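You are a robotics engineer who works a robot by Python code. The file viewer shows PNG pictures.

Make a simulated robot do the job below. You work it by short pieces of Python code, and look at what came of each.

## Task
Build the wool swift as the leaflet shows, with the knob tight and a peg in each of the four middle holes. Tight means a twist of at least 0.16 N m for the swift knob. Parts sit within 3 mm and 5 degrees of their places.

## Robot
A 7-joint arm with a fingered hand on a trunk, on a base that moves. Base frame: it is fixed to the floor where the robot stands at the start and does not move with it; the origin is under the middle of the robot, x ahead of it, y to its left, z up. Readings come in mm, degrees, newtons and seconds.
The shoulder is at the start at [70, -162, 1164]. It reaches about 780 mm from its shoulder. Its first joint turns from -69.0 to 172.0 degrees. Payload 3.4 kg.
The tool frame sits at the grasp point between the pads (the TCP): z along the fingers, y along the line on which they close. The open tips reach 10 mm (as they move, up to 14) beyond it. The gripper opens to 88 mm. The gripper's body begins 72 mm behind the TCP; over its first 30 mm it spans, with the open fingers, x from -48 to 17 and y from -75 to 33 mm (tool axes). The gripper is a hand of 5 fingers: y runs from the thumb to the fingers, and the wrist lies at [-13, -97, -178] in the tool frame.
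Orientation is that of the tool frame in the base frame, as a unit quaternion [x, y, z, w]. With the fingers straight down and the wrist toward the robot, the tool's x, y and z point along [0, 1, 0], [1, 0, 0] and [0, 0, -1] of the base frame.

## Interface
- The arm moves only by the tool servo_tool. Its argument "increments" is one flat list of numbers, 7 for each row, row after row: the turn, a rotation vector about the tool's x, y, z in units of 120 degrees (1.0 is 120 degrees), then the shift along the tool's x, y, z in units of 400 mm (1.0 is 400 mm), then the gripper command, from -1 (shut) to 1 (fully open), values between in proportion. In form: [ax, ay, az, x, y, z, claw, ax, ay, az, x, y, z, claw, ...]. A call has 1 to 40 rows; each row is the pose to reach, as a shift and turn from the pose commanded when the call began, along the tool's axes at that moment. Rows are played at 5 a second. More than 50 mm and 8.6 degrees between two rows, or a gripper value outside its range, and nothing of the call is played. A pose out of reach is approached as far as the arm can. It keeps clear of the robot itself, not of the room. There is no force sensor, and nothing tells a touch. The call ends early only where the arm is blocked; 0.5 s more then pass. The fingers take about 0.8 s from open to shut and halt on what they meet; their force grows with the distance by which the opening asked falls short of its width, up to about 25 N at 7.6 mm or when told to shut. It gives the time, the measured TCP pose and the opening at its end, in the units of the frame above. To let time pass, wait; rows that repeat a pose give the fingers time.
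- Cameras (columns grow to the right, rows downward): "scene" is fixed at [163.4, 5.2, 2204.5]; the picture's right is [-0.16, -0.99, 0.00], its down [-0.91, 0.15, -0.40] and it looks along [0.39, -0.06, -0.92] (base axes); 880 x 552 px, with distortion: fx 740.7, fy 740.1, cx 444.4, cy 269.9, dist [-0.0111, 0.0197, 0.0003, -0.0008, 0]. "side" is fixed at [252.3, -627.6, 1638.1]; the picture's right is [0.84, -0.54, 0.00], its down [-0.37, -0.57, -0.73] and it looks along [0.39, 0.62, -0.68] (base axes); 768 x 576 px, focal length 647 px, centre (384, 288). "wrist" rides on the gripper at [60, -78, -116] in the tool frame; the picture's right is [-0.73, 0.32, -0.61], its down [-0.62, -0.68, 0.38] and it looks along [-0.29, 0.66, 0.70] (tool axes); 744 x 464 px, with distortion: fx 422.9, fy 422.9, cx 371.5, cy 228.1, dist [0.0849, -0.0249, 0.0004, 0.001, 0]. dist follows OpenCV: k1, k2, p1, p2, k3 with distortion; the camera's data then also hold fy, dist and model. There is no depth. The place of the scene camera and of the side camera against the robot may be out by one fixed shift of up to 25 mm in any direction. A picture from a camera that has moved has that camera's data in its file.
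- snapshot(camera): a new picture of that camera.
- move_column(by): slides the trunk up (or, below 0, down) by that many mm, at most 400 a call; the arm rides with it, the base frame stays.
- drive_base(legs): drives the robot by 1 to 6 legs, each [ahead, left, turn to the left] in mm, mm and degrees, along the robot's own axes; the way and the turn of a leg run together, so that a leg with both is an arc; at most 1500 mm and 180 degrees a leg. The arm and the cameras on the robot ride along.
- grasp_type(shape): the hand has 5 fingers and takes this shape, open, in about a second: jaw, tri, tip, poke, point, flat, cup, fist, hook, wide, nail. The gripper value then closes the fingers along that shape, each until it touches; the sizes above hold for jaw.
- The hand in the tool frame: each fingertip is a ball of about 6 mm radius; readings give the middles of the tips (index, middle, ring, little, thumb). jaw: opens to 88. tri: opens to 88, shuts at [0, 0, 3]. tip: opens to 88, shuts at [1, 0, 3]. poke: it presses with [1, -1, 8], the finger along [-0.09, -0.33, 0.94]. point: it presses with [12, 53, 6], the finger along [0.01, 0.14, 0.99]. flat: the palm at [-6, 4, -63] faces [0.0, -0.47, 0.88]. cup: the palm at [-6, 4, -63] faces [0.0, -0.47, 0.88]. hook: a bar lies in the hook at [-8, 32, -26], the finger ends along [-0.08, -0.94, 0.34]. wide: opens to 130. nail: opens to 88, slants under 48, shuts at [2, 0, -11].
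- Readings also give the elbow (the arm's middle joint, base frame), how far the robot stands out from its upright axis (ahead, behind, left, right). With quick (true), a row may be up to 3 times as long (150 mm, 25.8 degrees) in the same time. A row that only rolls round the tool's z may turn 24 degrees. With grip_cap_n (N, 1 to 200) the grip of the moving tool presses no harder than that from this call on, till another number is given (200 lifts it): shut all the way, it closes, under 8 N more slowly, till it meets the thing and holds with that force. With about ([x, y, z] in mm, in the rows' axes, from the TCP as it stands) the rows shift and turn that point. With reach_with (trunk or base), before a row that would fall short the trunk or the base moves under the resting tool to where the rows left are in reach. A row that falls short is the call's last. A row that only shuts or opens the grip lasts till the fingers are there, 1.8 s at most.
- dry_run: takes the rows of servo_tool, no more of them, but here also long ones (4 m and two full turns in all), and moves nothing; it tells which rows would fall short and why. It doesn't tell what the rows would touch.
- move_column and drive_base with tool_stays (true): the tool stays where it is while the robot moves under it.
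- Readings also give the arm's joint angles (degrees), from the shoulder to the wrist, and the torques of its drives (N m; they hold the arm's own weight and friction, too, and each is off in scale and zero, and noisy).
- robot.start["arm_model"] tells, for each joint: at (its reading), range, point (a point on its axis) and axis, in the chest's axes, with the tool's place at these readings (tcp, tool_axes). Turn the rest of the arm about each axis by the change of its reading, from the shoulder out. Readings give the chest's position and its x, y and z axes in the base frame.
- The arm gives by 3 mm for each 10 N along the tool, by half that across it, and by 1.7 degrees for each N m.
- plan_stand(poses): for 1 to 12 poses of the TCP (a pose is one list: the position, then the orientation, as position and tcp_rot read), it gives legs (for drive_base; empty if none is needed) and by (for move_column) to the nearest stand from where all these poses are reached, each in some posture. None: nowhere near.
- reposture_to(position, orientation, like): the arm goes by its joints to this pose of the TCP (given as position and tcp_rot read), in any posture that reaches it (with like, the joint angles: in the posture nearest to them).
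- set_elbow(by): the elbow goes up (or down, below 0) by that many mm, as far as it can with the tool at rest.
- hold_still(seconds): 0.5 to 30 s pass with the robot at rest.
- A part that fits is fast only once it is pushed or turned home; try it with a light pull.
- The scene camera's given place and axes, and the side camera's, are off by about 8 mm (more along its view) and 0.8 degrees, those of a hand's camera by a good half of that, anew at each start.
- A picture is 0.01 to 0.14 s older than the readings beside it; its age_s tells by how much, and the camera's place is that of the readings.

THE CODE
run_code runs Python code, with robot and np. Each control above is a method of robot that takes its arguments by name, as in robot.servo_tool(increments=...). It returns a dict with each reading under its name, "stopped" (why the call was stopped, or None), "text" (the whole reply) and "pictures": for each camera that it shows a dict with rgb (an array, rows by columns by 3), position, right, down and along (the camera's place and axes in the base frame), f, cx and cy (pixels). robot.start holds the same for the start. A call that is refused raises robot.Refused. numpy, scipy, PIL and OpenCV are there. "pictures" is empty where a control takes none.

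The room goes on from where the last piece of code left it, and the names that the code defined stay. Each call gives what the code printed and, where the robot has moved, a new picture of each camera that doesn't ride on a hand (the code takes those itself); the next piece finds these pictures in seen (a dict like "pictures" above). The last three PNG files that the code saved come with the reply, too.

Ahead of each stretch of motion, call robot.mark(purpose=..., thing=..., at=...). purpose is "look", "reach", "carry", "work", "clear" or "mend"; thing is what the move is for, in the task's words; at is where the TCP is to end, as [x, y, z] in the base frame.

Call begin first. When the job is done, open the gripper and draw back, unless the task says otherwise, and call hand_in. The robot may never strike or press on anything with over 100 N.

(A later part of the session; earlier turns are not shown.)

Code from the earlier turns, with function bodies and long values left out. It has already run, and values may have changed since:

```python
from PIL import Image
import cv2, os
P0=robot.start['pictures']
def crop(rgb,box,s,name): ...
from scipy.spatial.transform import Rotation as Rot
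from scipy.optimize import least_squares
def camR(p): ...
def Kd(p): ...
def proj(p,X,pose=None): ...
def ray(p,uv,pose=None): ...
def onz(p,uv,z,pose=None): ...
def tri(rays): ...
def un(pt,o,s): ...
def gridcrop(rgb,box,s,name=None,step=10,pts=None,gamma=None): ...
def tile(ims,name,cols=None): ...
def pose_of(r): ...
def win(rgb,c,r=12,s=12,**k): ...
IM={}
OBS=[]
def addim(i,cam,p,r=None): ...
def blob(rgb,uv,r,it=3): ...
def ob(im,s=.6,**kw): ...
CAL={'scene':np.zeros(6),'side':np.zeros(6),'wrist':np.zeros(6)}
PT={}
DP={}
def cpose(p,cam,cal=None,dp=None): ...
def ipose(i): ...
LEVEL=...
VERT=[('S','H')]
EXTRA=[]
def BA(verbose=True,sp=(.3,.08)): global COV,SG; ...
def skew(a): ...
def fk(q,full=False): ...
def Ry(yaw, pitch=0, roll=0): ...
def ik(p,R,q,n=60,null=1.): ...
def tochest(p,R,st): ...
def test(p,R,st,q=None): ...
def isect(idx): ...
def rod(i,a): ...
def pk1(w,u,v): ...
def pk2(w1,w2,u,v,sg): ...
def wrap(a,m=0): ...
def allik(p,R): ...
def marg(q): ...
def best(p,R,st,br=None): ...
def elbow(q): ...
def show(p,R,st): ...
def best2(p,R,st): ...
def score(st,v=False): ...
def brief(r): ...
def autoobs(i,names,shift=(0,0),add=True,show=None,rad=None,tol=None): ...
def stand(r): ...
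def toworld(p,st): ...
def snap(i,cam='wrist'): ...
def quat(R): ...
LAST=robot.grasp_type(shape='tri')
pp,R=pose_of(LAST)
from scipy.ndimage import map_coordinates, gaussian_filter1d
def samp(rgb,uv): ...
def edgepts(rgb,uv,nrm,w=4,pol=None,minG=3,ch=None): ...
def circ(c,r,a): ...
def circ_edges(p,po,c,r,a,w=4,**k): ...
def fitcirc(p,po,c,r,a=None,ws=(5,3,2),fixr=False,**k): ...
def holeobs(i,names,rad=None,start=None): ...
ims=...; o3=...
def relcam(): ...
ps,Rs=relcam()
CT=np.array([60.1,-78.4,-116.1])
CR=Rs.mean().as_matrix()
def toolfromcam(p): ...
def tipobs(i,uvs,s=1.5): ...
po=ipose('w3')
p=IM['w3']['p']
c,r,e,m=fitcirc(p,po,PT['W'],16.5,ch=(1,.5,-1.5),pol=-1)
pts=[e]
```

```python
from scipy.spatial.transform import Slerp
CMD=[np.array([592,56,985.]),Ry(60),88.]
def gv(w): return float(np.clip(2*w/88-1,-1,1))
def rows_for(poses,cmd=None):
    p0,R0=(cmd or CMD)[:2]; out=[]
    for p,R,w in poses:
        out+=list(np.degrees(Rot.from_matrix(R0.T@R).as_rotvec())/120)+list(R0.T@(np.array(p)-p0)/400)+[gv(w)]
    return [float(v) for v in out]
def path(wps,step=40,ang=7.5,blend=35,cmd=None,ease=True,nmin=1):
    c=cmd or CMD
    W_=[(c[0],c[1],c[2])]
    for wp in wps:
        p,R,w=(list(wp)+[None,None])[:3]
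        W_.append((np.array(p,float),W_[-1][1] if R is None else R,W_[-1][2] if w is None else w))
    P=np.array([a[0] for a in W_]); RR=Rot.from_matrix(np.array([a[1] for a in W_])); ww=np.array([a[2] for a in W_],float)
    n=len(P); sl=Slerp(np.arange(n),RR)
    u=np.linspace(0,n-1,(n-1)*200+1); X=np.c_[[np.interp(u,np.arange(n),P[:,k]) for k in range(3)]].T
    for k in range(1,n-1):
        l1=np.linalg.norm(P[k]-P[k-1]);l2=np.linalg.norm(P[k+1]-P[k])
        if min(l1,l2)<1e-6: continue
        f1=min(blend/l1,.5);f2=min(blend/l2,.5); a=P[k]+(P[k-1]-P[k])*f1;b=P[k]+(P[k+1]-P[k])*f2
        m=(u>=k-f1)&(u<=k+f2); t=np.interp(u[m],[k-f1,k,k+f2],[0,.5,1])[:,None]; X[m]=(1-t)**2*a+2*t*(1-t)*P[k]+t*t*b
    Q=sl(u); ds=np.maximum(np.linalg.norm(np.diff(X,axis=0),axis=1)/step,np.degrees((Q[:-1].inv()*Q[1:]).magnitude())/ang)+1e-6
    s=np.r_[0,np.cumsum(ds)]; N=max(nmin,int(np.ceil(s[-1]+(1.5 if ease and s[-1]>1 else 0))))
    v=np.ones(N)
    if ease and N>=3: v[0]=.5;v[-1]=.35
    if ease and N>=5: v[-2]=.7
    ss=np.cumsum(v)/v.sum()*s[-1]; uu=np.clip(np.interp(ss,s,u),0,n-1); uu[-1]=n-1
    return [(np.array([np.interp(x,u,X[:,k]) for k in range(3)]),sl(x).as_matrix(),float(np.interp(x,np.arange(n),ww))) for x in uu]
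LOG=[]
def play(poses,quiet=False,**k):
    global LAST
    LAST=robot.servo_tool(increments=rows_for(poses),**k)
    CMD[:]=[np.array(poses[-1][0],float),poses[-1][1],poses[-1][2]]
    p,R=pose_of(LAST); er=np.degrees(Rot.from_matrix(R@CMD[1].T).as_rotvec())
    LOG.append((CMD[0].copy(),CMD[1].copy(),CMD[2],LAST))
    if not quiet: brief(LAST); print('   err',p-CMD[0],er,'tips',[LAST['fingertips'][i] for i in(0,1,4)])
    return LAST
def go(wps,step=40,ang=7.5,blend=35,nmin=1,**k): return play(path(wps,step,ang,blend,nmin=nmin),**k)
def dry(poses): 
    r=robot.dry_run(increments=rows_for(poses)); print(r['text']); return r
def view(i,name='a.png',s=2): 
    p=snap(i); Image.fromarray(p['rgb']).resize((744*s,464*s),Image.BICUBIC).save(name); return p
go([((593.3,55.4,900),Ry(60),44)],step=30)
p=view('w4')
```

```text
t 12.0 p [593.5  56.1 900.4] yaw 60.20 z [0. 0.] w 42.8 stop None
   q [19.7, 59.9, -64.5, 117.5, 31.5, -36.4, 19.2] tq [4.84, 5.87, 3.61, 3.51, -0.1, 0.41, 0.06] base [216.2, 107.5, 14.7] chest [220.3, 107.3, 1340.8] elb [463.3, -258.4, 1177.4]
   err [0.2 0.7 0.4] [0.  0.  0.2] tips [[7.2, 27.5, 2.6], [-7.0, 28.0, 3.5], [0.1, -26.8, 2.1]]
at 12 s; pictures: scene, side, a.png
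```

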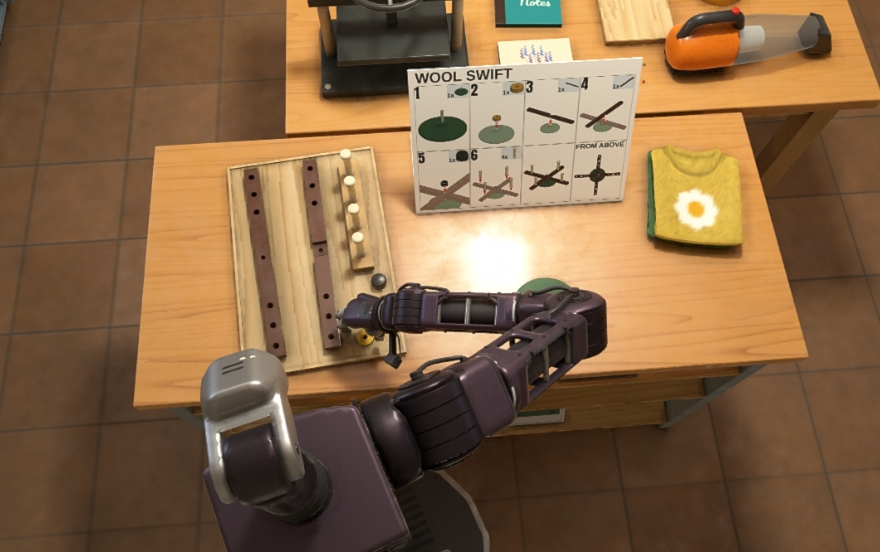

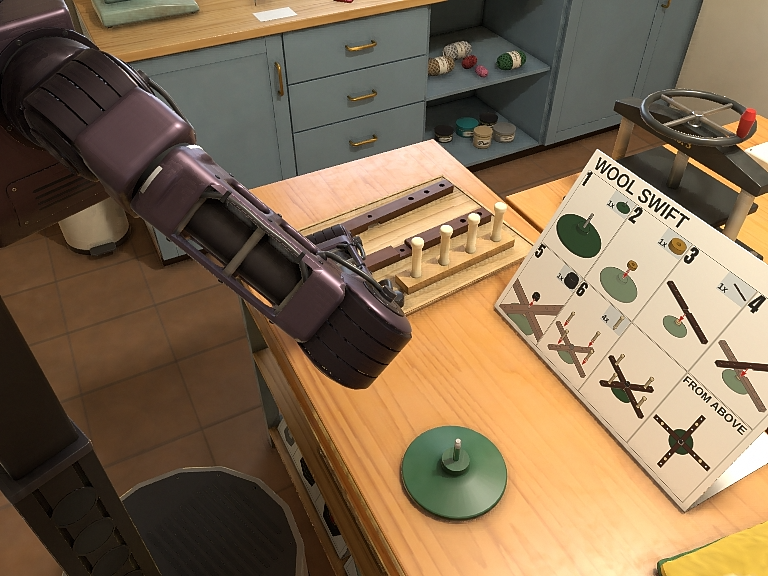

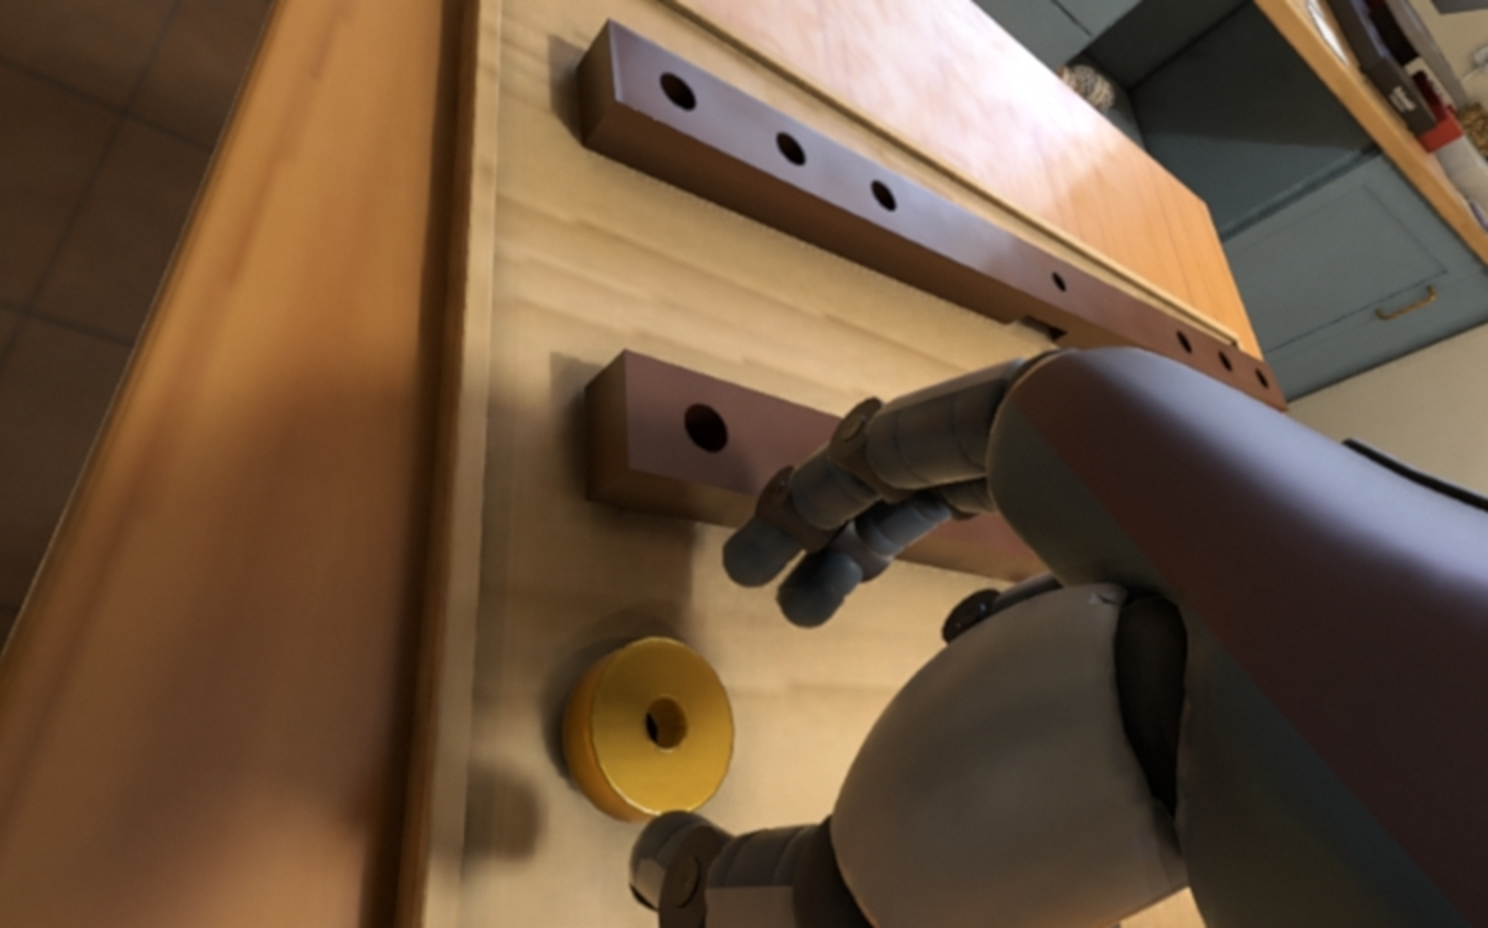

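```python
o4,ims=holeobs('w4',['B1','B2','B3','B0','B4','B5','B6','A6','W'])
tile(ims,'a.png',5)
def fitball(p,uv,r,a):
    a=np.radians(a); uv=np.array(uv,float)
    for w in(4,2.5):
        n=np.c_[np.cos(a),np.sin(a)]; e,ok,_=edgepts(p['rgb'],uv+n*r,n,w); e=e[ok]
        s=least_squares(lambda x:np.hypot(*(e-x[:2]).T)-x[2],[*uv,r],loss='cauchy',f_scale=.3); uv=s.x[:2];r=s.x[2]
    return uv,r,e
b0=fitball(p,(376.5,278),15,np.arange(60,240,6));b1=fitball(p,(404,298),15,np.arange(40,220,6))
print(b0[:2],b1[:2])
pt,Rt=toolfromcam(p); T=np.array(LAST['fingertips'])@Rt.T+pt; print(proj(p,T,ipose('w4')),pt)
gridcrop(p['rgb'],(270,250,440,464),5,'b.png',pts=np.vstack([b0[2],b1[2],proj(p,T,ipose('w4'))]),gamma=.6)
```

```text
Traceback (most recent call last):
  File "code23", line 2, in <module>
    o4,ims=holeobs('w4',['B1','B2','B3','B0','B4','B5','B6','A6','W'])
           ~~~~~~~^^^^^^^^^^^^^^^^^^^^^^^^^^^^^^^^^^^^^^^^^^^^^^^^^^^^
  File "code20", line 35, in holeobs
    R=int(max(10,rp*2)); im=gridcrop(p['rgb'],(q[0]-R,q[1]-R,q[0]+R,q[1]+R),200/(2*R),step=0,pts=np.vstack([e[::2],q]),gamma=.7)
                            ~~~~~~~~^^^^^^^^^^^^^^^^^^^^^^^^^^^^^^^^^^^^^^^^^^^^^^^^^^^^^^^^^^^^^^^^^^^^^^^^^^^^^^^^^^^^^^^^^^^^
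  File "code4", line 5, in gridcrop
    im=cv2.resize(np.ascontiguousarray(rgb[y0:y1,x0:x1]),None,fx=s,fy=s,interpolation=cv2.INTER_CUBIC)
cv2.error: OpenCV(4.12.0) /io/opencv/modules/imgproc/src/resize.cpp:4208: error: (-215:Assertion failed) !ssize.empty() in function 'resize'
at 12 s; pictures: none, as the robot has not moved
```

```python
def fitball(p,uv,r,a):
    a=np.radians(a); uv=np.array(uv,float)
    for w in(4,2.5):
        n=np.c_[np.cos(a),np.sin(a)]; e,ok,_=edgepts(p['rgb'],uv+n*r,n,w); e=e[ok]
        s=least_squares(lambda x:np.hypot(*(e-x[:2]).T)-x[2],[*uv,r],loss='cauchy',f_scale=.3); uv=s.x[:2];r=s.x[2]
    return uv,r,e
o4,ims=holeobs('w4',['B4','B5','B6','A6','W'])
o4b,ims2=autoobs('w4',['B2','B3','B0'])
tile(ims+ims2,'a.png',5)
p=IM['w4']['p']
b0=fitball(p,(376.5,278),15,np.arange(60,240,6));b1=fitball(p,(404,298),15,np.arange(40,220,6))
print(b0[:2],b1[:2])
pt,Rt=toolfromcam(p); T=np.array(LAST['fingertips'])@Rt.T+pt; print(proj(p,T,ipose('w4')),pt)
gridcrop(p['rgb'],(270,250,440,464),5,'b.png',pts=np.vstack([b0[2],b1[2],proj(p,T,ipose('w4'))]),gamma=.6)
```

```text
(array([375.67, 278.31]), np.float64(15.007794528486556)) (array([403.54, 298.16]), np.float64(15.20011214390464))
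[[376.84 276.14]
 [402.16 297.75]
 [532.27 379.29]
 [578.36 396.18]
 [337.42 430.39]] [591.25  54.72 900.43]
at 12 s; pictures: a.png, b.png
```

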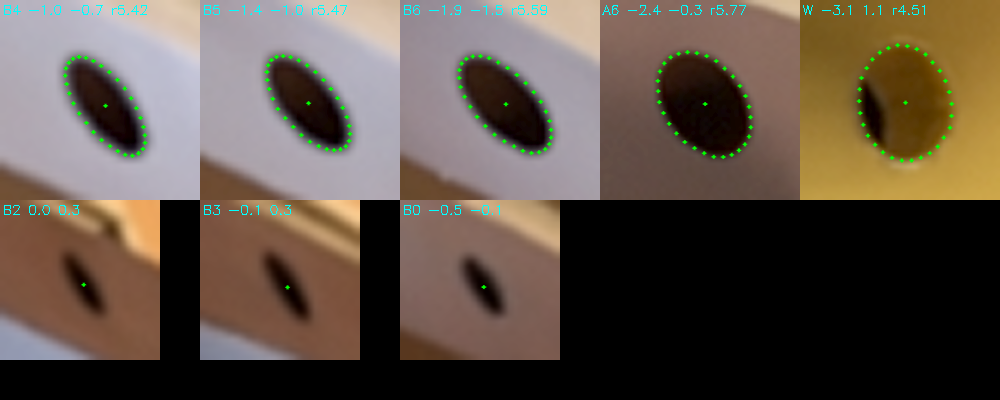

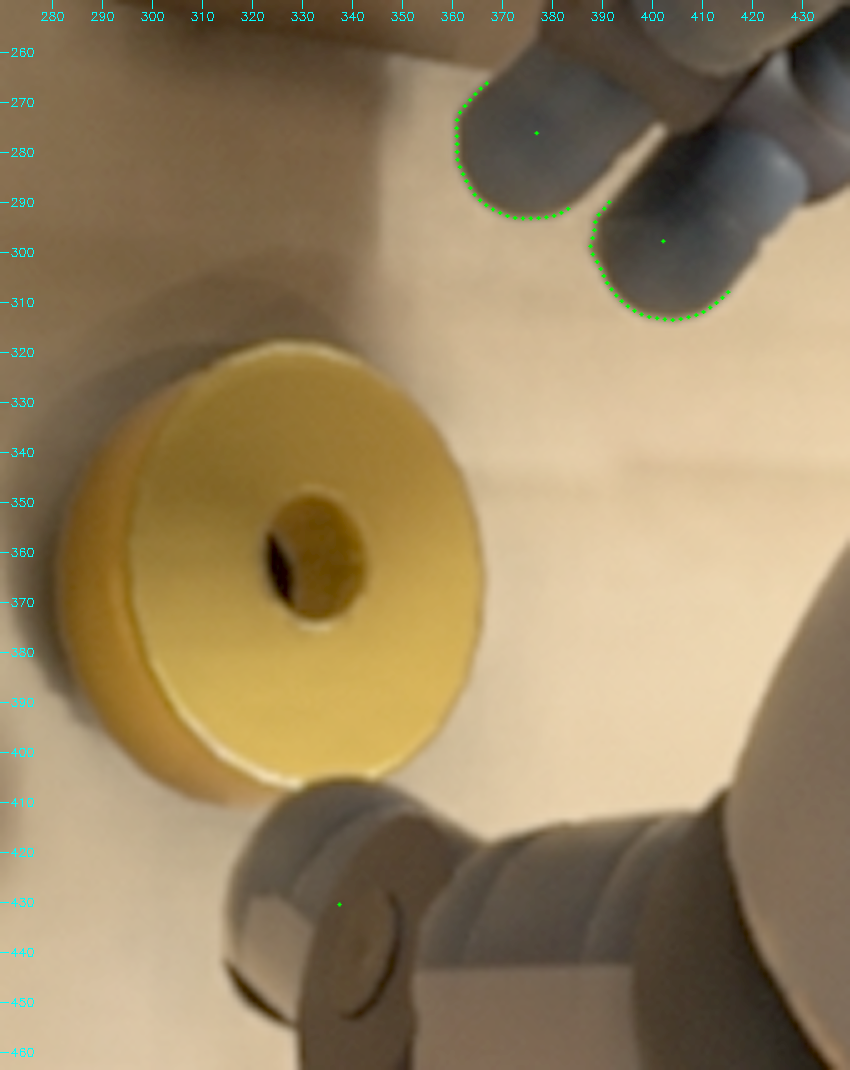

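```python
CT=np.array([60.3,-78.4,-116.1])
def fuse(i,cmd=None):
    d=IM[i];p=d['p']
    if 'orig' not in d: d['orig']=dict(p)
    d['cmd']=cmd
    pc,Rc=toolfromcam(d['orig']); L=[(pc,Rc,1/1.0**2)]
    if d['r'] is not None and 'position' in d['r']: L.append((*pose_of(d['r']),1/.6**2))
    if cmd is not None: L.append((cmd[0],cmd[1],1/.5**2))
    w=np.array([l[2] for l in L]); pt=sum(l[0]*l[2] for l in L)/w.sum(); Rt=Rot.from_matrix(np.array([l[1] for l in L])).mean().as_matrix()
    Rc=Rt@CR; p=dict(p); p.update(position=pt+Rt@CT,right=Rc[:,0],down=Rc[:,1],along=Rc[:,2]); d['p']=p
def toolpose(i):
    pt,Rt=toolfromcam(IM[i]['p']); C0,R0=cpose(IM[i]['p'],'wrist'); C1,R1=ipose(i); Q=R1@R0.T
    return C1+Q@(pt-C0),Q@Rt
def snap(i,cam='wrist',free=True):
    r=robot.snapshot(camera=cam); addim(i,cam,r['pictures'][cam],LAST)
    if cam=='wrist': fuse(i,(CMD[0].copy(),CMD[1].copy()) if free else None)
    return IM[i]['p']
IM['w1']['r']={'position':[251.3,108.5,1286.1],'tcp_rot':quat(Ry(0.08))}
for i in('w0','w1','w2'): fuse(i)
fuse('w3',(np.array([592,56,985.]),Ry(60))); fuse('w4',(CMD[0].copy(),CMD[1].copy()))
for n,q in o4.items(): OBS.append(('w4',n,q,.25))
for n,q in o4b.items(): OBS.append(('w4',n,q,.3))
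OBS[:]=[o for o in OBS if isinstance(o[1],str)]
TIPS=[]
def tipobs(i,uvs,s=1.5):
    for k,uv in uvs.items(): TIPS.append((np.array(IM[i]['r']['fingertips'][k]),np.array(uv,float),s))
tipobs('w0',dict(enumerate([(397.5,240),(420,261),(447.5,277),(498,288.5)])),2)
tipobs('w3',{0:(394.3,236.8),1:(416.5,258.2)}); tipobs('w4',{0:b0[0],1:b1[0]}); tipobs('w4',{4:(337.5,428)},3)
pT=dict(P0['wrist']); pT.update(position=CT,right=CR[:,0],down=CR[:,1],along=CR[:,2])   # camera in tool frame
def tcam(): return cpose(pT,'wrist')
IM['tool']=dict(cam='wrist',p=pT,r=None)
import inspect
def BA(verbose=True,sp=(.4,.08),only=None):
    names=sorted({o[1] for o in OBS})
    for n in names:
        if n not in PT:
            rs=[ray(IM[o[0]]['p'],o[2],ipose(o[0])) for o in OBS if o[1]==n]
            PT[n]=tri(rs)[0] if len(rs)>1 else rs[0][0]+rs[0][1][0]*300
    wi=[i for i in IM if IM[i]['cam']=='wrist' and any(o[0]==i for o in OBS)]
    x0=np.concatenate([CAL['scene'],CAL['side'],CAL['wrist']]+[DP.get(i,np.zeros(6)) for i in wi]+[PT[n] for n in names])
    by={}
    for o in OBS: by.setdefault(o[0],[]).append(o)
    def unpack(x):
        cal={'scene':x[:6],'side':x[6:12],'wrist':x[12:18]}
        dp={i:x[18+6*k:24+6*k] for k,i in enumerate(wi)}; b=18+6*len(wi)
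        return cal,dp,{n:x[b+3*k:b+3*k+3] for k,n in enumerate(names)}
    def res(x,detail=False):
        cal,dp,pt=unpack(x); r=[];det={}
        for i,os_ in by.items():
            e=proj(IM[i]['p'],np.array([pt[o[1]] for o in os_]),cpose(IM[i]['p'],IM[i]['cam'],cal[IM[i]['cam']],dp.get(i)))-np.array([o[2] for o in os_])
            if detail: det[i]=[(o[1],ee,o[3]) for o,ee in zip(os_,e)]
            r.append((e/np.array([o[3] for o in os_])[:,None]).ravel())
        e=proj(pT,np.array([t[0] for t in TIPS]),cpose(pT,'wrist',cal['wrist']))-np.array([t[1] for t in TIPS])
        if detail: det['tips']=[('tip',ee,t[2]) for ee,t in zip(e,TIPS)]; return det
        r.append((e/np.array([t[2] for t in TIPS])[:,None]).ravel())
        r.append(cal['scene']/[16,16,20,.8,.8,.8]);r.append(cal['side']/[16,16,20,.8,.8,.8]);r.append(cal['wrist']/[6,6,8,.5,.5,.5])
        for i in wi: r.append(dp[i]/([sp[0]]*3+[sp[1]]*3)/(1 if IM[i].get('cmd') is not None else 1.6))
        for g in LEVEL:
            z=np.array([pt[n][2] for n in g if n in pt]); 
            if len(z)>1: r.append((z-z.mean())/.1)
        for a,b in VERT:
            if a in pt and b in pt: r.append((pt[a][:2]-pt[b][:2])/.2)
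        for f in EXTRA: r.append(np.atleast_1d(f(pt)))
        r.append((x[18+6*len(wi):]-x0[18+6*len(wi):])/300)
        return np.concatenate(r)
    s=least_squares(res,x0,loss='soft_l1',f_scale=2.,x_scale='jac',max_nfev=15)
    cal,dp,pt=unpack(s.x); CAL.update(cal);DP.update(dp);PT.update(pt)
    cov=np.linalg.inv(s.jac.T@s.jac); sg=unpack(np.sqrt(np.diag(cov)))
    global SG; SG=sg
    if verbose:
        for c in CAL: print(c,CAL[c],'+-',sg[0][c])
        for i,d in res(s.x,True).items():
            print(i,'rms',np.sqrt(np.mean([e**2 for _,e,_ in d])).round(2),[(n,e.round(1).tolist()) for n,e,s_ in d if np.abs(e).max()>2.5*s_], DP.get(i,''))
BA()
for n in ['W','A0','A3','A4','B0','S','H','P1','P4','T1']: print(n,PT[n],SG[2][n])
pt,Rt=toolpose('w4'); print(pt,'washer in tool',Rt.T@(PT['W']-pt))
for i in('w3','w4'):
    c,r,e,m=fitcirc(IM[i]['p'],ipose(i),PT['W'],16,ws=(3,2)); print(c,r,m)
```

```text
scene [ 8.44  4.95 14.77 -0.73  0.9   0.22] +- [4.62 5.53 3.33 0.22 0.2  0.18]
side [ 5.55  8.42  6.9  -0.02  0.29  0.28] +- [4.01 2.36 2.92 0.11 0.19 0.13]
wrist [-2.07 -9.86  6.18  0.72  0.24  0.08] +- [0.41 0.53 1.24 0.11 0.1  0.14]
sc0 rms 0.15 [] 
sd0 rms 0.16 [] 
w0 rms 0.28 [] [ 0.17 -0.1  -0.14 -0.09  0.05 -0.03]
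w1 rms 0.05 [] [-0.3   0.07 -0.08  0.01  0.02 -0.01]
w2 rms 0.05 [] [-0.09  0.12 -0.08  0.06 -0.   -0.02]
w3 rms 0.05 [] [ 0.2  -0.04  0.15  0.02 -0.03 -0.01]
w4 rms 0.03 [] [-0.11  0.01 -0.02  0.01  0.01  0.04]
tips rms 1.22 [] 
W [592.4   55.51 877.07] [0.99 0.49 1.07]
A0 [780.88 117.68 876.1 ] [1.12 0.94 1.16]
A3 [880.53 118.38 885.16] [1.08 1.17 0.98]
A4 [680.61 116.88 885.16] [0.89 0.65 0.98]
B0 [779.41 227.09 885.15] [0.87 0.9  0.98]
S [ 587.94 -290.43  934.19] [2.09 1.27 2.24]
H [ 587.95 -290.45  892.62] [2.09 1.27 2.3 ]
P1 [937.32  42.5  957.83] [1.68 1.59 1.26]
P4 [757.63  40.95 957.83] [1.45 1.17 1.26]
T1 [537.11 484.66 858.54] [1.47 1.79 2.16]
[593.04  55.57 900.17] washer in tool [ 0.5  -0.36 23.11]
[592.23  55.55 877.07] 15.731467293642414 0.05232602590761459
[592.57  55.55 877.07] 15.728028877951699 0.11153329605720685
at 12 s; pictures: none, as the robot has not moved
```

```python
go([((592.6,55.5,876.5),None,44)],step=12,quiet=True)
play([(CMD[0],CMD[1],0)],grip_cap_n=15)
p=view('w5')
```

```text
t 13.9 p [592.5  55.2 877.9] yaw 60.20 z [0. 0.] w 32.3 stop None
   q [18.3, 57.7, -65.1, 113.2, 30.0, -33.8, 18.3] tq [3.98, 5.48, 2.8, 2.77, -0.1, 0.29, 0.06] base [216.2, 107.5, 14.7] chest [220.0, 107.2, 1340.8] elb [460.8, -251.7, 1167.7]
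   err [-0.1 -0.3  1.4] [0.  0.  0.2] tips [[7.0, 19.4, 2.9], [-7.1, 20.8, 2.7], [0.1, -24.6, 3.3]]
at 14 s; pictures: scene, side, a.png
```

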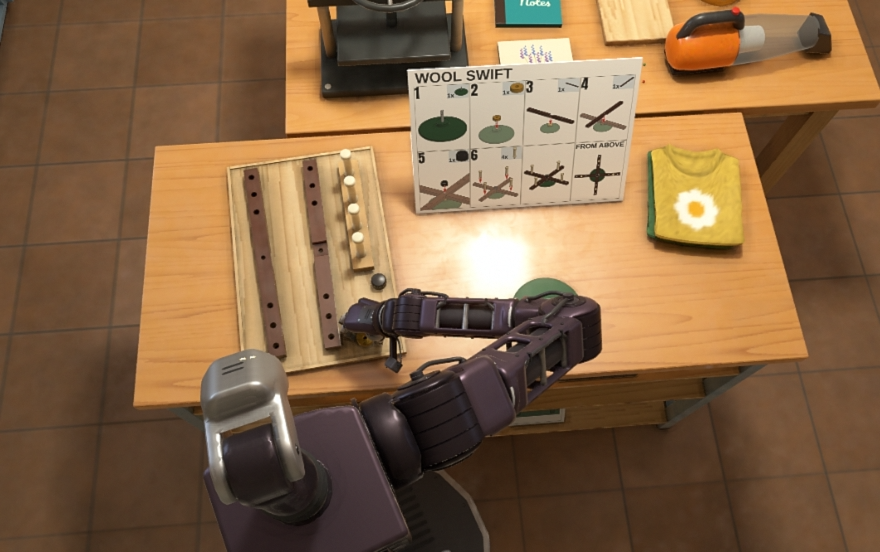

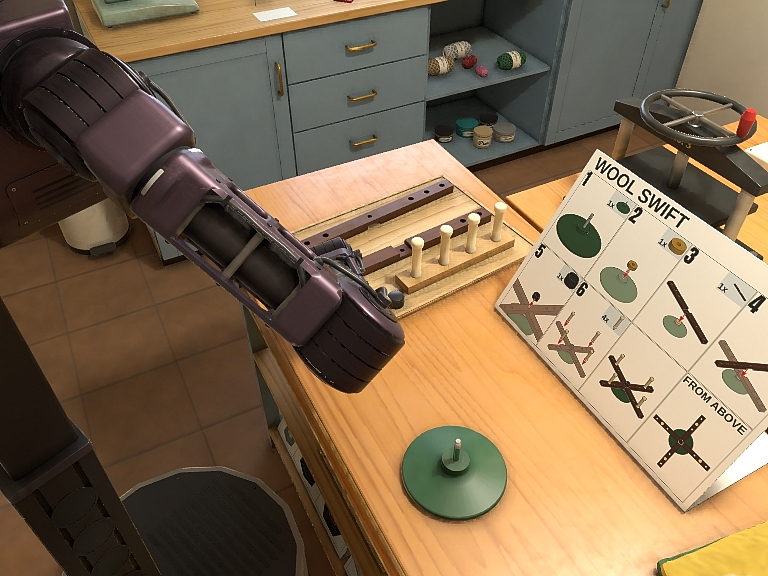

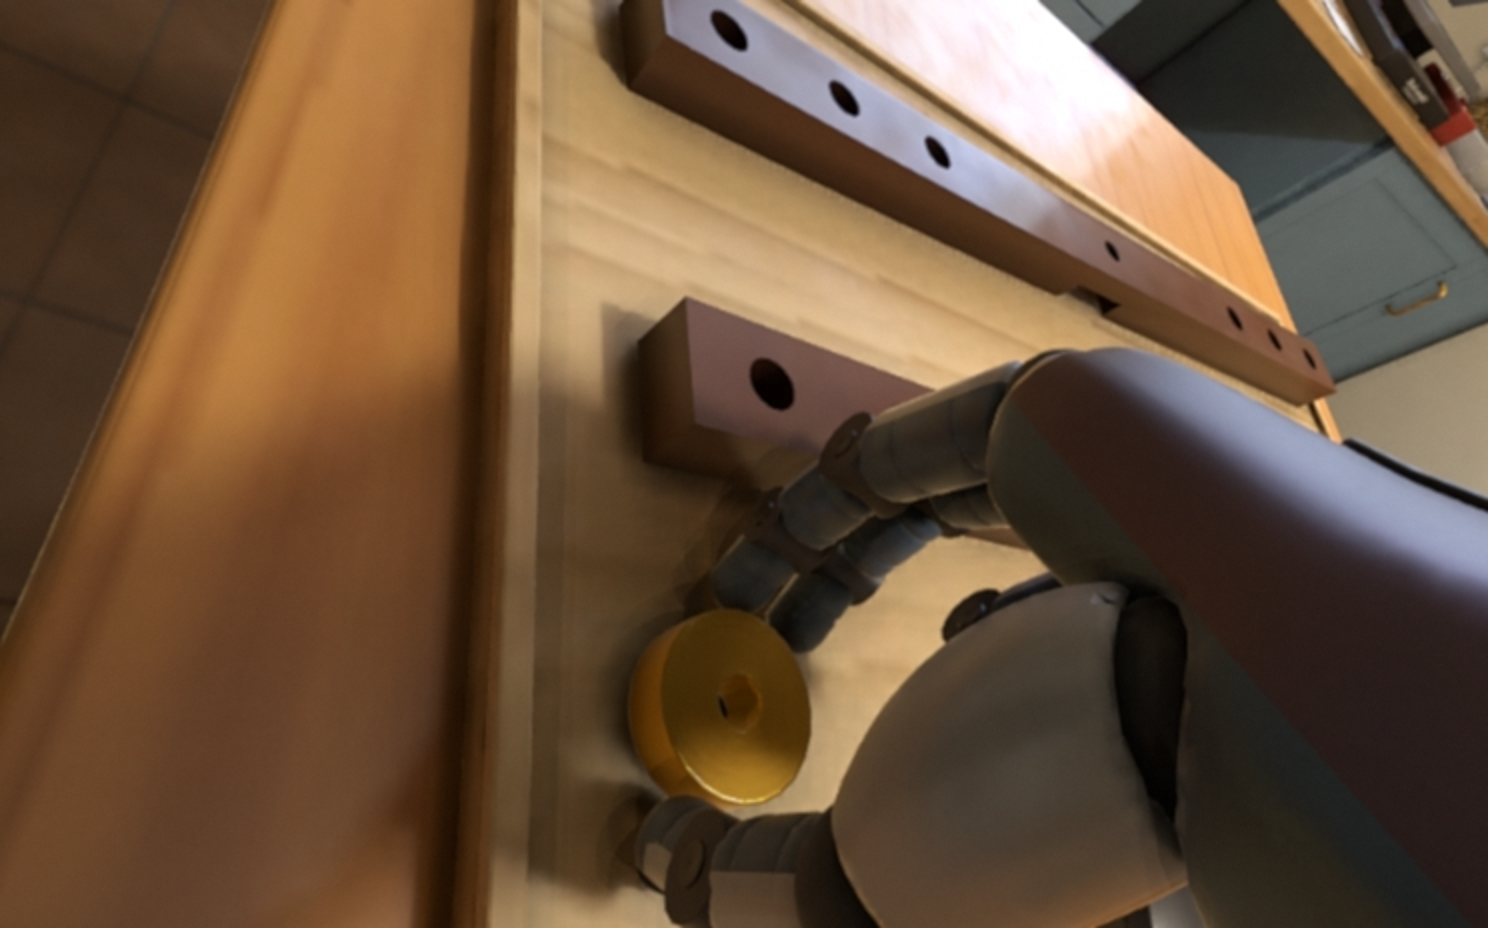

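```python
o5,ims=holeobs('w5',['B4','B5','B6','A6']); o5b,ims2=autoobs('w5',['B2','B3','B0'])
fuse('w5',None)
for n,q in {**o5,**o5b}.items(): OBS.append(('w5',n,q,.25))
BA(False); print(toolpose('w5')[0], CAL['wrist'])
robot.mark(purpose='carry',thing='washer',at=[588,-290,903])
c=CMD[0].copy()
play([(c+[0,0,dz],CMD[1],0) for dz in (1.2,1.5,1.8,5,13,25,40)])
p=view('w6')
```

```text
[592.57  55.79 878.12] [-2.08 -9.87  6.2   0.72  0.25  0.08]
t 15.8 p [592.8  54.2 918.3] yaw 60.09 z [-0.03 -0.11] w 20.7 stop None
   q [20.3, 61.6, -63.5, 120.9, 32.6, -38.6, 19.8] tq [5.7, 6.55, 3.44, 2.95, 0.01, 0.61, -0.03] base [216.2, 107.5, 14.7] chest [220.4, 107.4, 1340.7] elb [463.9, -264.4, 1185.6]
   err [ 0.2 -1.3  1.8] [-0.11  0.03  0.09] tips [[8.5, 13.4, 2.0], [-7.0, 16.1, 3.7], [-0.6, -21.5, 3.3]]
at 16 s; pictures: scene, side, a.png
```

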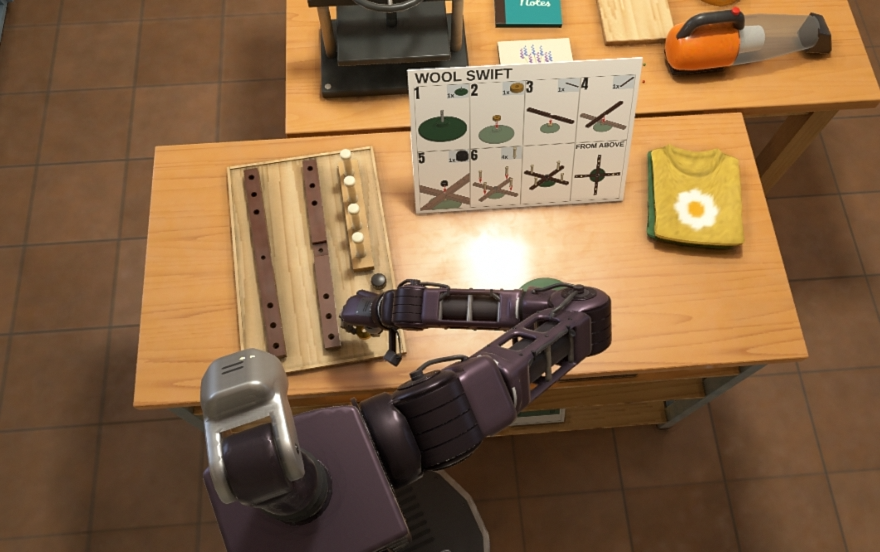

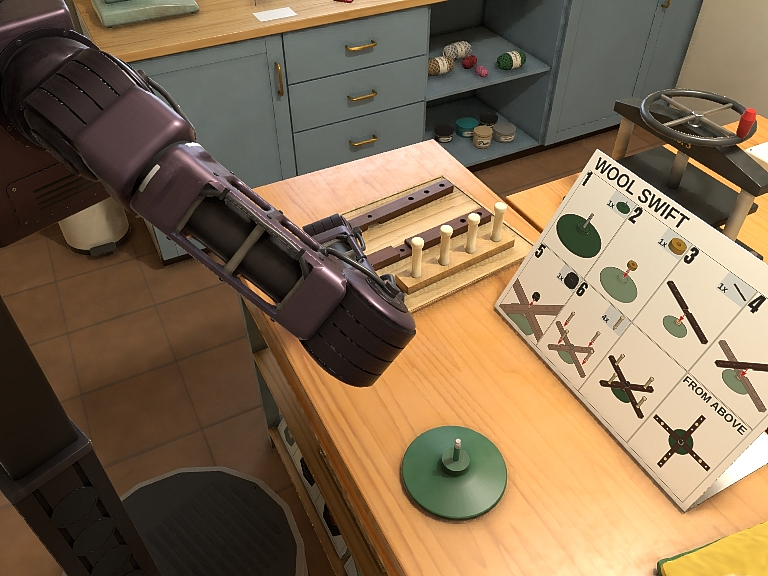

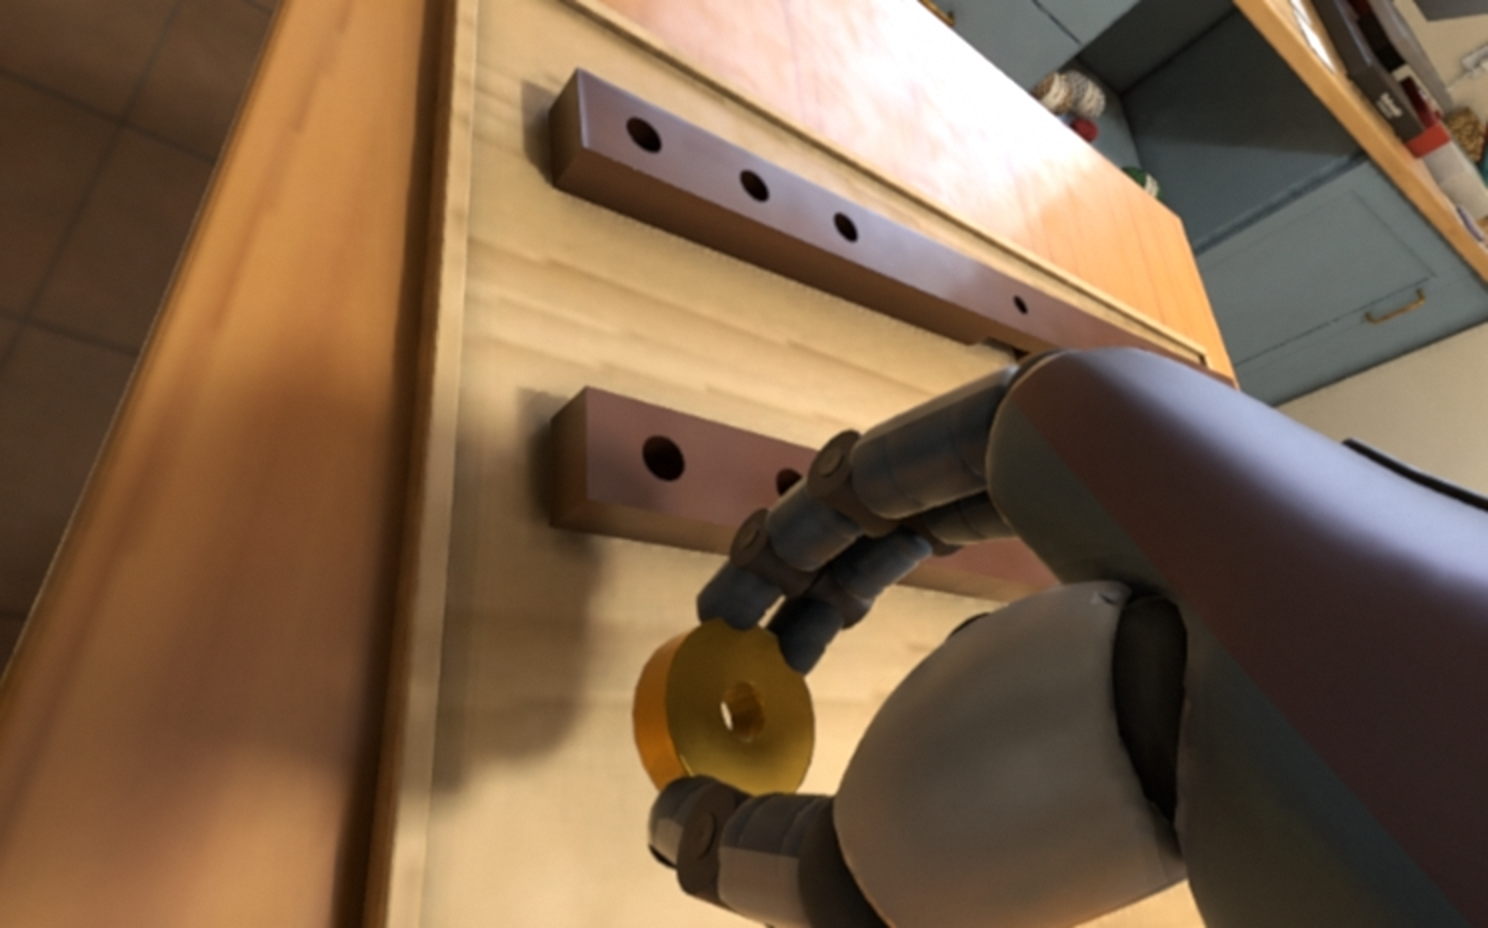

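```python
def fitmodel(views,x0,sig,ws=(5,3,2),show=None,minG=2.):
    """views: list of (p,pose,fn); fn(x)-> list of (pts3d curve (ordered), opts). Edge search along image normals."""
    x0=np.array(x0,float);x=x0.copy();sig=np.array(sig,float)
    for w in ws:
        data=[]
        for p,po,fn in views:
            cs=fn(x);dd=[]
            for X,opt in cs:
                uv=proj(p,X,po); t=np.gradient(uv,axis=0); t/=np.linalg.norm(t,axis=1)[:,None]+1e-9; n=np.c_[t[:,1],-t[:,0]]
                o={k:v for k,v in opt.items() if k in('pol','ch')}
                if 'out' in opt: n*=np.sign((n*(uv-proj(p,opt['out'],po))).sum(1))[:,None]
                e,ok,g=edgepts(p['rgb'],uv,n,w,minG=minG,**o)
                if 'mask' in opt: ok&=opt['mask'](uv)
                dd.append((e,n,ok,opt.get('w',1.)))
            data.append(dd)
        def res(x):
            r=[]
            for (p,po,fn),dd in zip(views,data):
                for (X,opt),(e,n,ok,wt) in zip(fn(x),dd): r.append(((proj(p,X,po)-e)*n).sum(1)[ok]/.4*wt)
            return np.concatenate(r)
        def allres(x):
            r=res(x); return np.r_[np.sign(r)*np.sqrt(np.log1p(r*r)+1e-12),(x-x0)/sig]
        s=least_squares(allres,x,x_scale=np.minimum(sig,1)); x=s.x
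    sd_=np.sqrt(np.diag(np.linalg.inv(s.jac.T@s.jac))); r=res(x)*.4
    print('fit',x,'+-',sd_,'med px %.2f'%np.median(np.abs(r)),'n',len(r))
    if show:
        ims=[]
        for (p,po,fn),dd in zip(views,data):
            M=np.vstack([proj(p,X,po) for X,_ in fn(x)]); E=np.vstack([e[ok] for e,n,ok,_ in dd])
            H,W=p['rgb'].shape[:2]; lo=np.clip(M.min(0)-15,0,[W,H]).astype(int);hi=np.clip(M.max(0)+15,0,[W,H]).astype(int); sc_=min(10,(1400/len(views))/(hi-lo)[0],900/(hi-lo)[1])
            im=gridcrop(p['rgb'],(*lo,*hi),sc_,gamma=.65,pts=M,step=20)
            for q in E: cv2.circle(im,(int((q[0]-lo[0]+.5)*sc_),int((q[1]-lo[1]+.5)*sc_)),1,(255,0,0),-1)
            ims.append(im)
        tile(ims,show)
    return x
def tiltR(a,b): return Rot.from_rotvec(np.radians([a,b,0])).as_matrix()
def ring(r,z,a0=0,a1=360,da=5):
    a=np.radians(np.arange(a0,a1+.01,da)); return np.c_[r*np.cos(a),r*np.sin(a),np.full(len(a),z)]
def washer_tool(x):
    R=tiltR(x[3],x[4]); T=lambda X:X@R.T+x[:3]
    return [(T(ring(15.75,0,-45,45)),{}),(T(ring(15.75,0,135,225)),{}),(T(ring(4.5,0,0,350,10)),{'w':.5}),(T(ring(16,9.7,-60,25)),{})]
xw=fitmodel([(IM['w6']['p'],tcam(),washer_tool)],[0,-3,1,0,0],[5,5,5,8,8],ws=(8,5,3,2),show='a.png')
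```

```text
fit [-1.65 -0.73  1.74  1.78 -1.81] +- [0.12 0.14 0.24 0.53 0.29] med px 0.14 n 89
at 16 s; pictures: a.png
```

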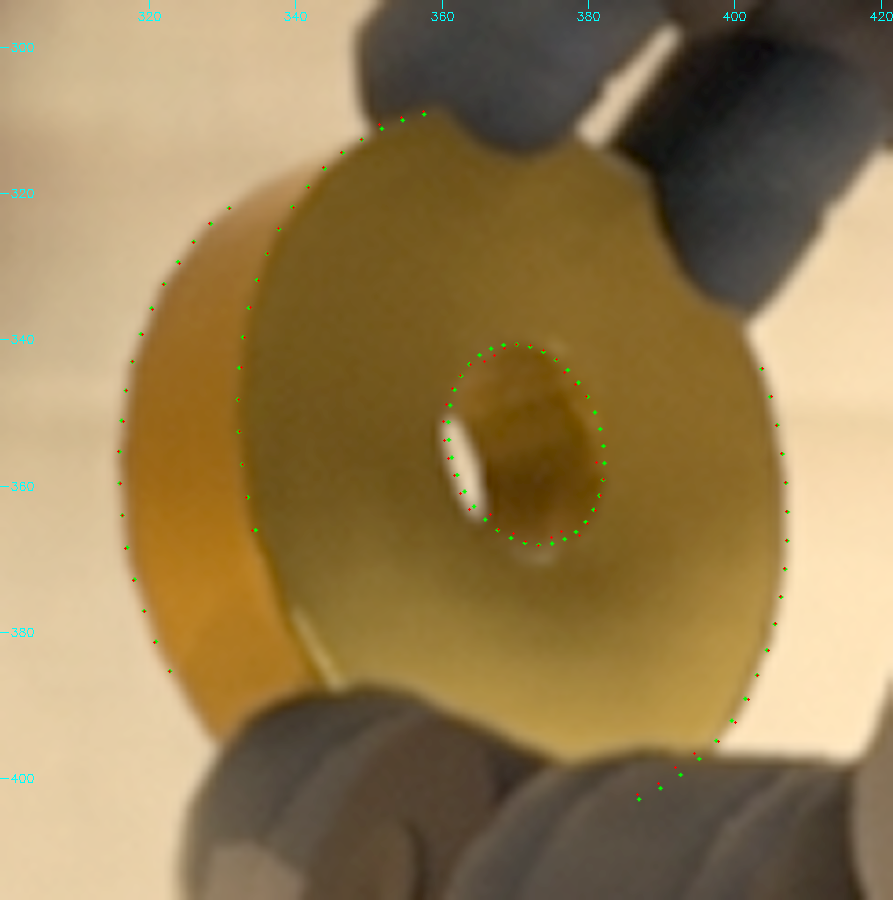

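```python
st=stand(LAST)
Rg=Ry(55); tgt=np.array([588,-290.4,0])-Rg@[xw[0],xw[1],0]+[0,0,977]
ps_=path([((600,20,985),None,0),(tgt+[0,40,8],Rg),(tgt,Rg)],step=42,blend=60)
print(len(ps_)); dry(ps_)
def show2(p,R,st):
    q=allik(*tochest(p,R,st)); q=q[(q[:,5]<0)&(marg(q)>3)&(q[:,2]%20==0)]
    for qq in q: print('    ',qq.round(0),'elb',toworld(elbow(qq),st).round(0))
show2(tgt,Rg,st); print(); show2(tgt-[0,0,70],Rg,st)
```

```text
11
every row is in reach
fingertips at the last pose, as now bent (base frame): [[588.0, -273.0, 974.0], [602.0, -280.0, 974.0], [601.0, -306.0, 1031.0], [610.0, -311.0, 1036.0], [576.0, -307.0, 974.0]]
     [  74.  104. -120.   90.  153.  -37. -102.] elb [ 358. -340. 1339.]
     [  -9.  104.  -60.   90. -160.  -36. -138.] elb [ 428. -321. 1385.]

     [-44.  62.  20.  79. 117. -51. -89.] elb [ 325. -318. 1221.]
at 16 s; pictures: scene, side
```

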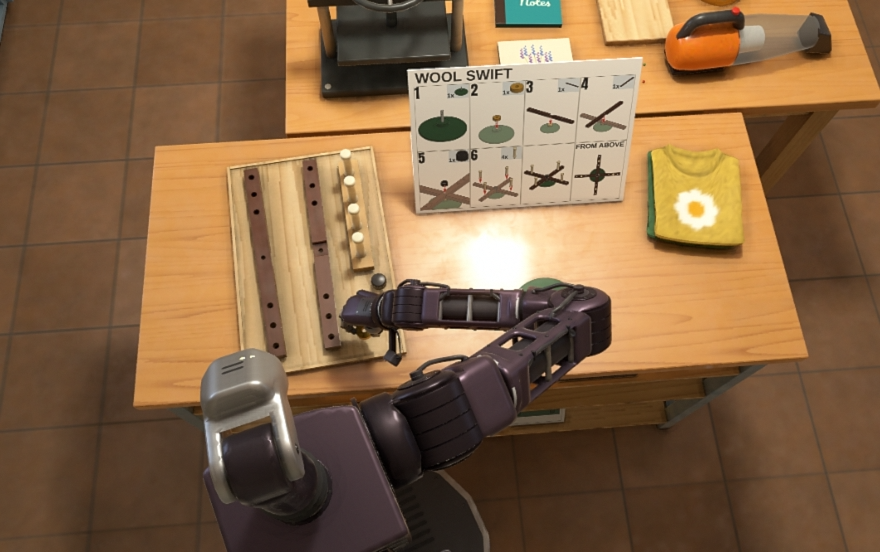

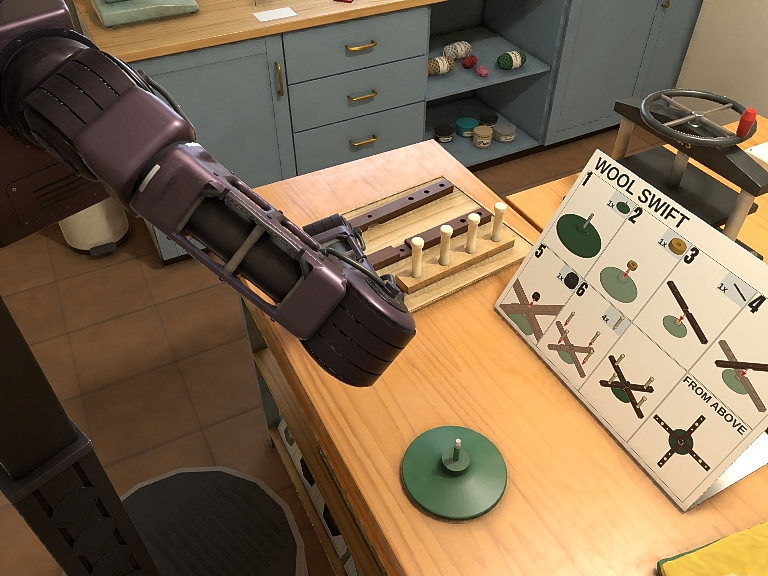

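```python
def column(by):
    global LAST
    LAST=robot.move_column(by=by); CMD[0]=CMD[0]+[0,0,by]; brief(LAST); print('   err',pose_of(LAST)[0]-CMD[0])
column(75)
st=stand(LAST); show2(tgt,Rg,st)
ps_=path([(tgt+[0,40,8],Rg),(tgt,Rg)],step=42,blend=60)
r=dry(ps_)
if 'every row' in r['text']:
    play(ps_); p=view('w7')
```

```text
t 17.4 p [591.6  55.3 992.8] yaw 60.34 z [-0.14 -0.08] w 20.3 stop None
   q [21.1, 61.9, -64.5, 121.1, 32.3, -38.5, 20.5] tq [5.71, 7.01, 3.9, 3.5, -0.01, 0.44, 0.05] base [216.2, 107.5, 14.7] chest [219.7, 106.6, 1412.8] elb [463.3, -262.5, 1263.2]
   err [-1.  -0.2  1.3]
     [-43.  61.  20.  78. 116. -52. -88.] elb [ 324. -316. 1288.]
every row is in reach
fingertips at the last pose, as now bent (base frame): [[588.0, -274.0, 975.0], [602.0, -282.0, 975.0], [602.0, -305.0, 1033.0], [609.0, -312.0, 1037.0], [574.0, -306.0, 975.0]]
t 21.0 p [ 584.5 -290.5  976.4] yaw 54.72 z [0. 0.] w 19.4 stop None
   q [-37.8, 54.4, 25.0, 77.6, 105.5, -58.5, -85.5] tq [0.03, 10.47, 4.2, 2.01, 0.38, 0.13, 0.07] base [216.2, 107.5, 14.7] chest [219.3, 106.1, 1413.0] elb [312.9, -298.5, 1264.5]
   err [-2.57 -1.64 -0.6 ] [ 0.    0.   -0.28] tips [[7.2, 13.2, 3.2], [-6.5, 15.5, 2.9], [-1.4, -20.9, 3.0]]
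at 21 s; pictures: scene, side, a.png
```

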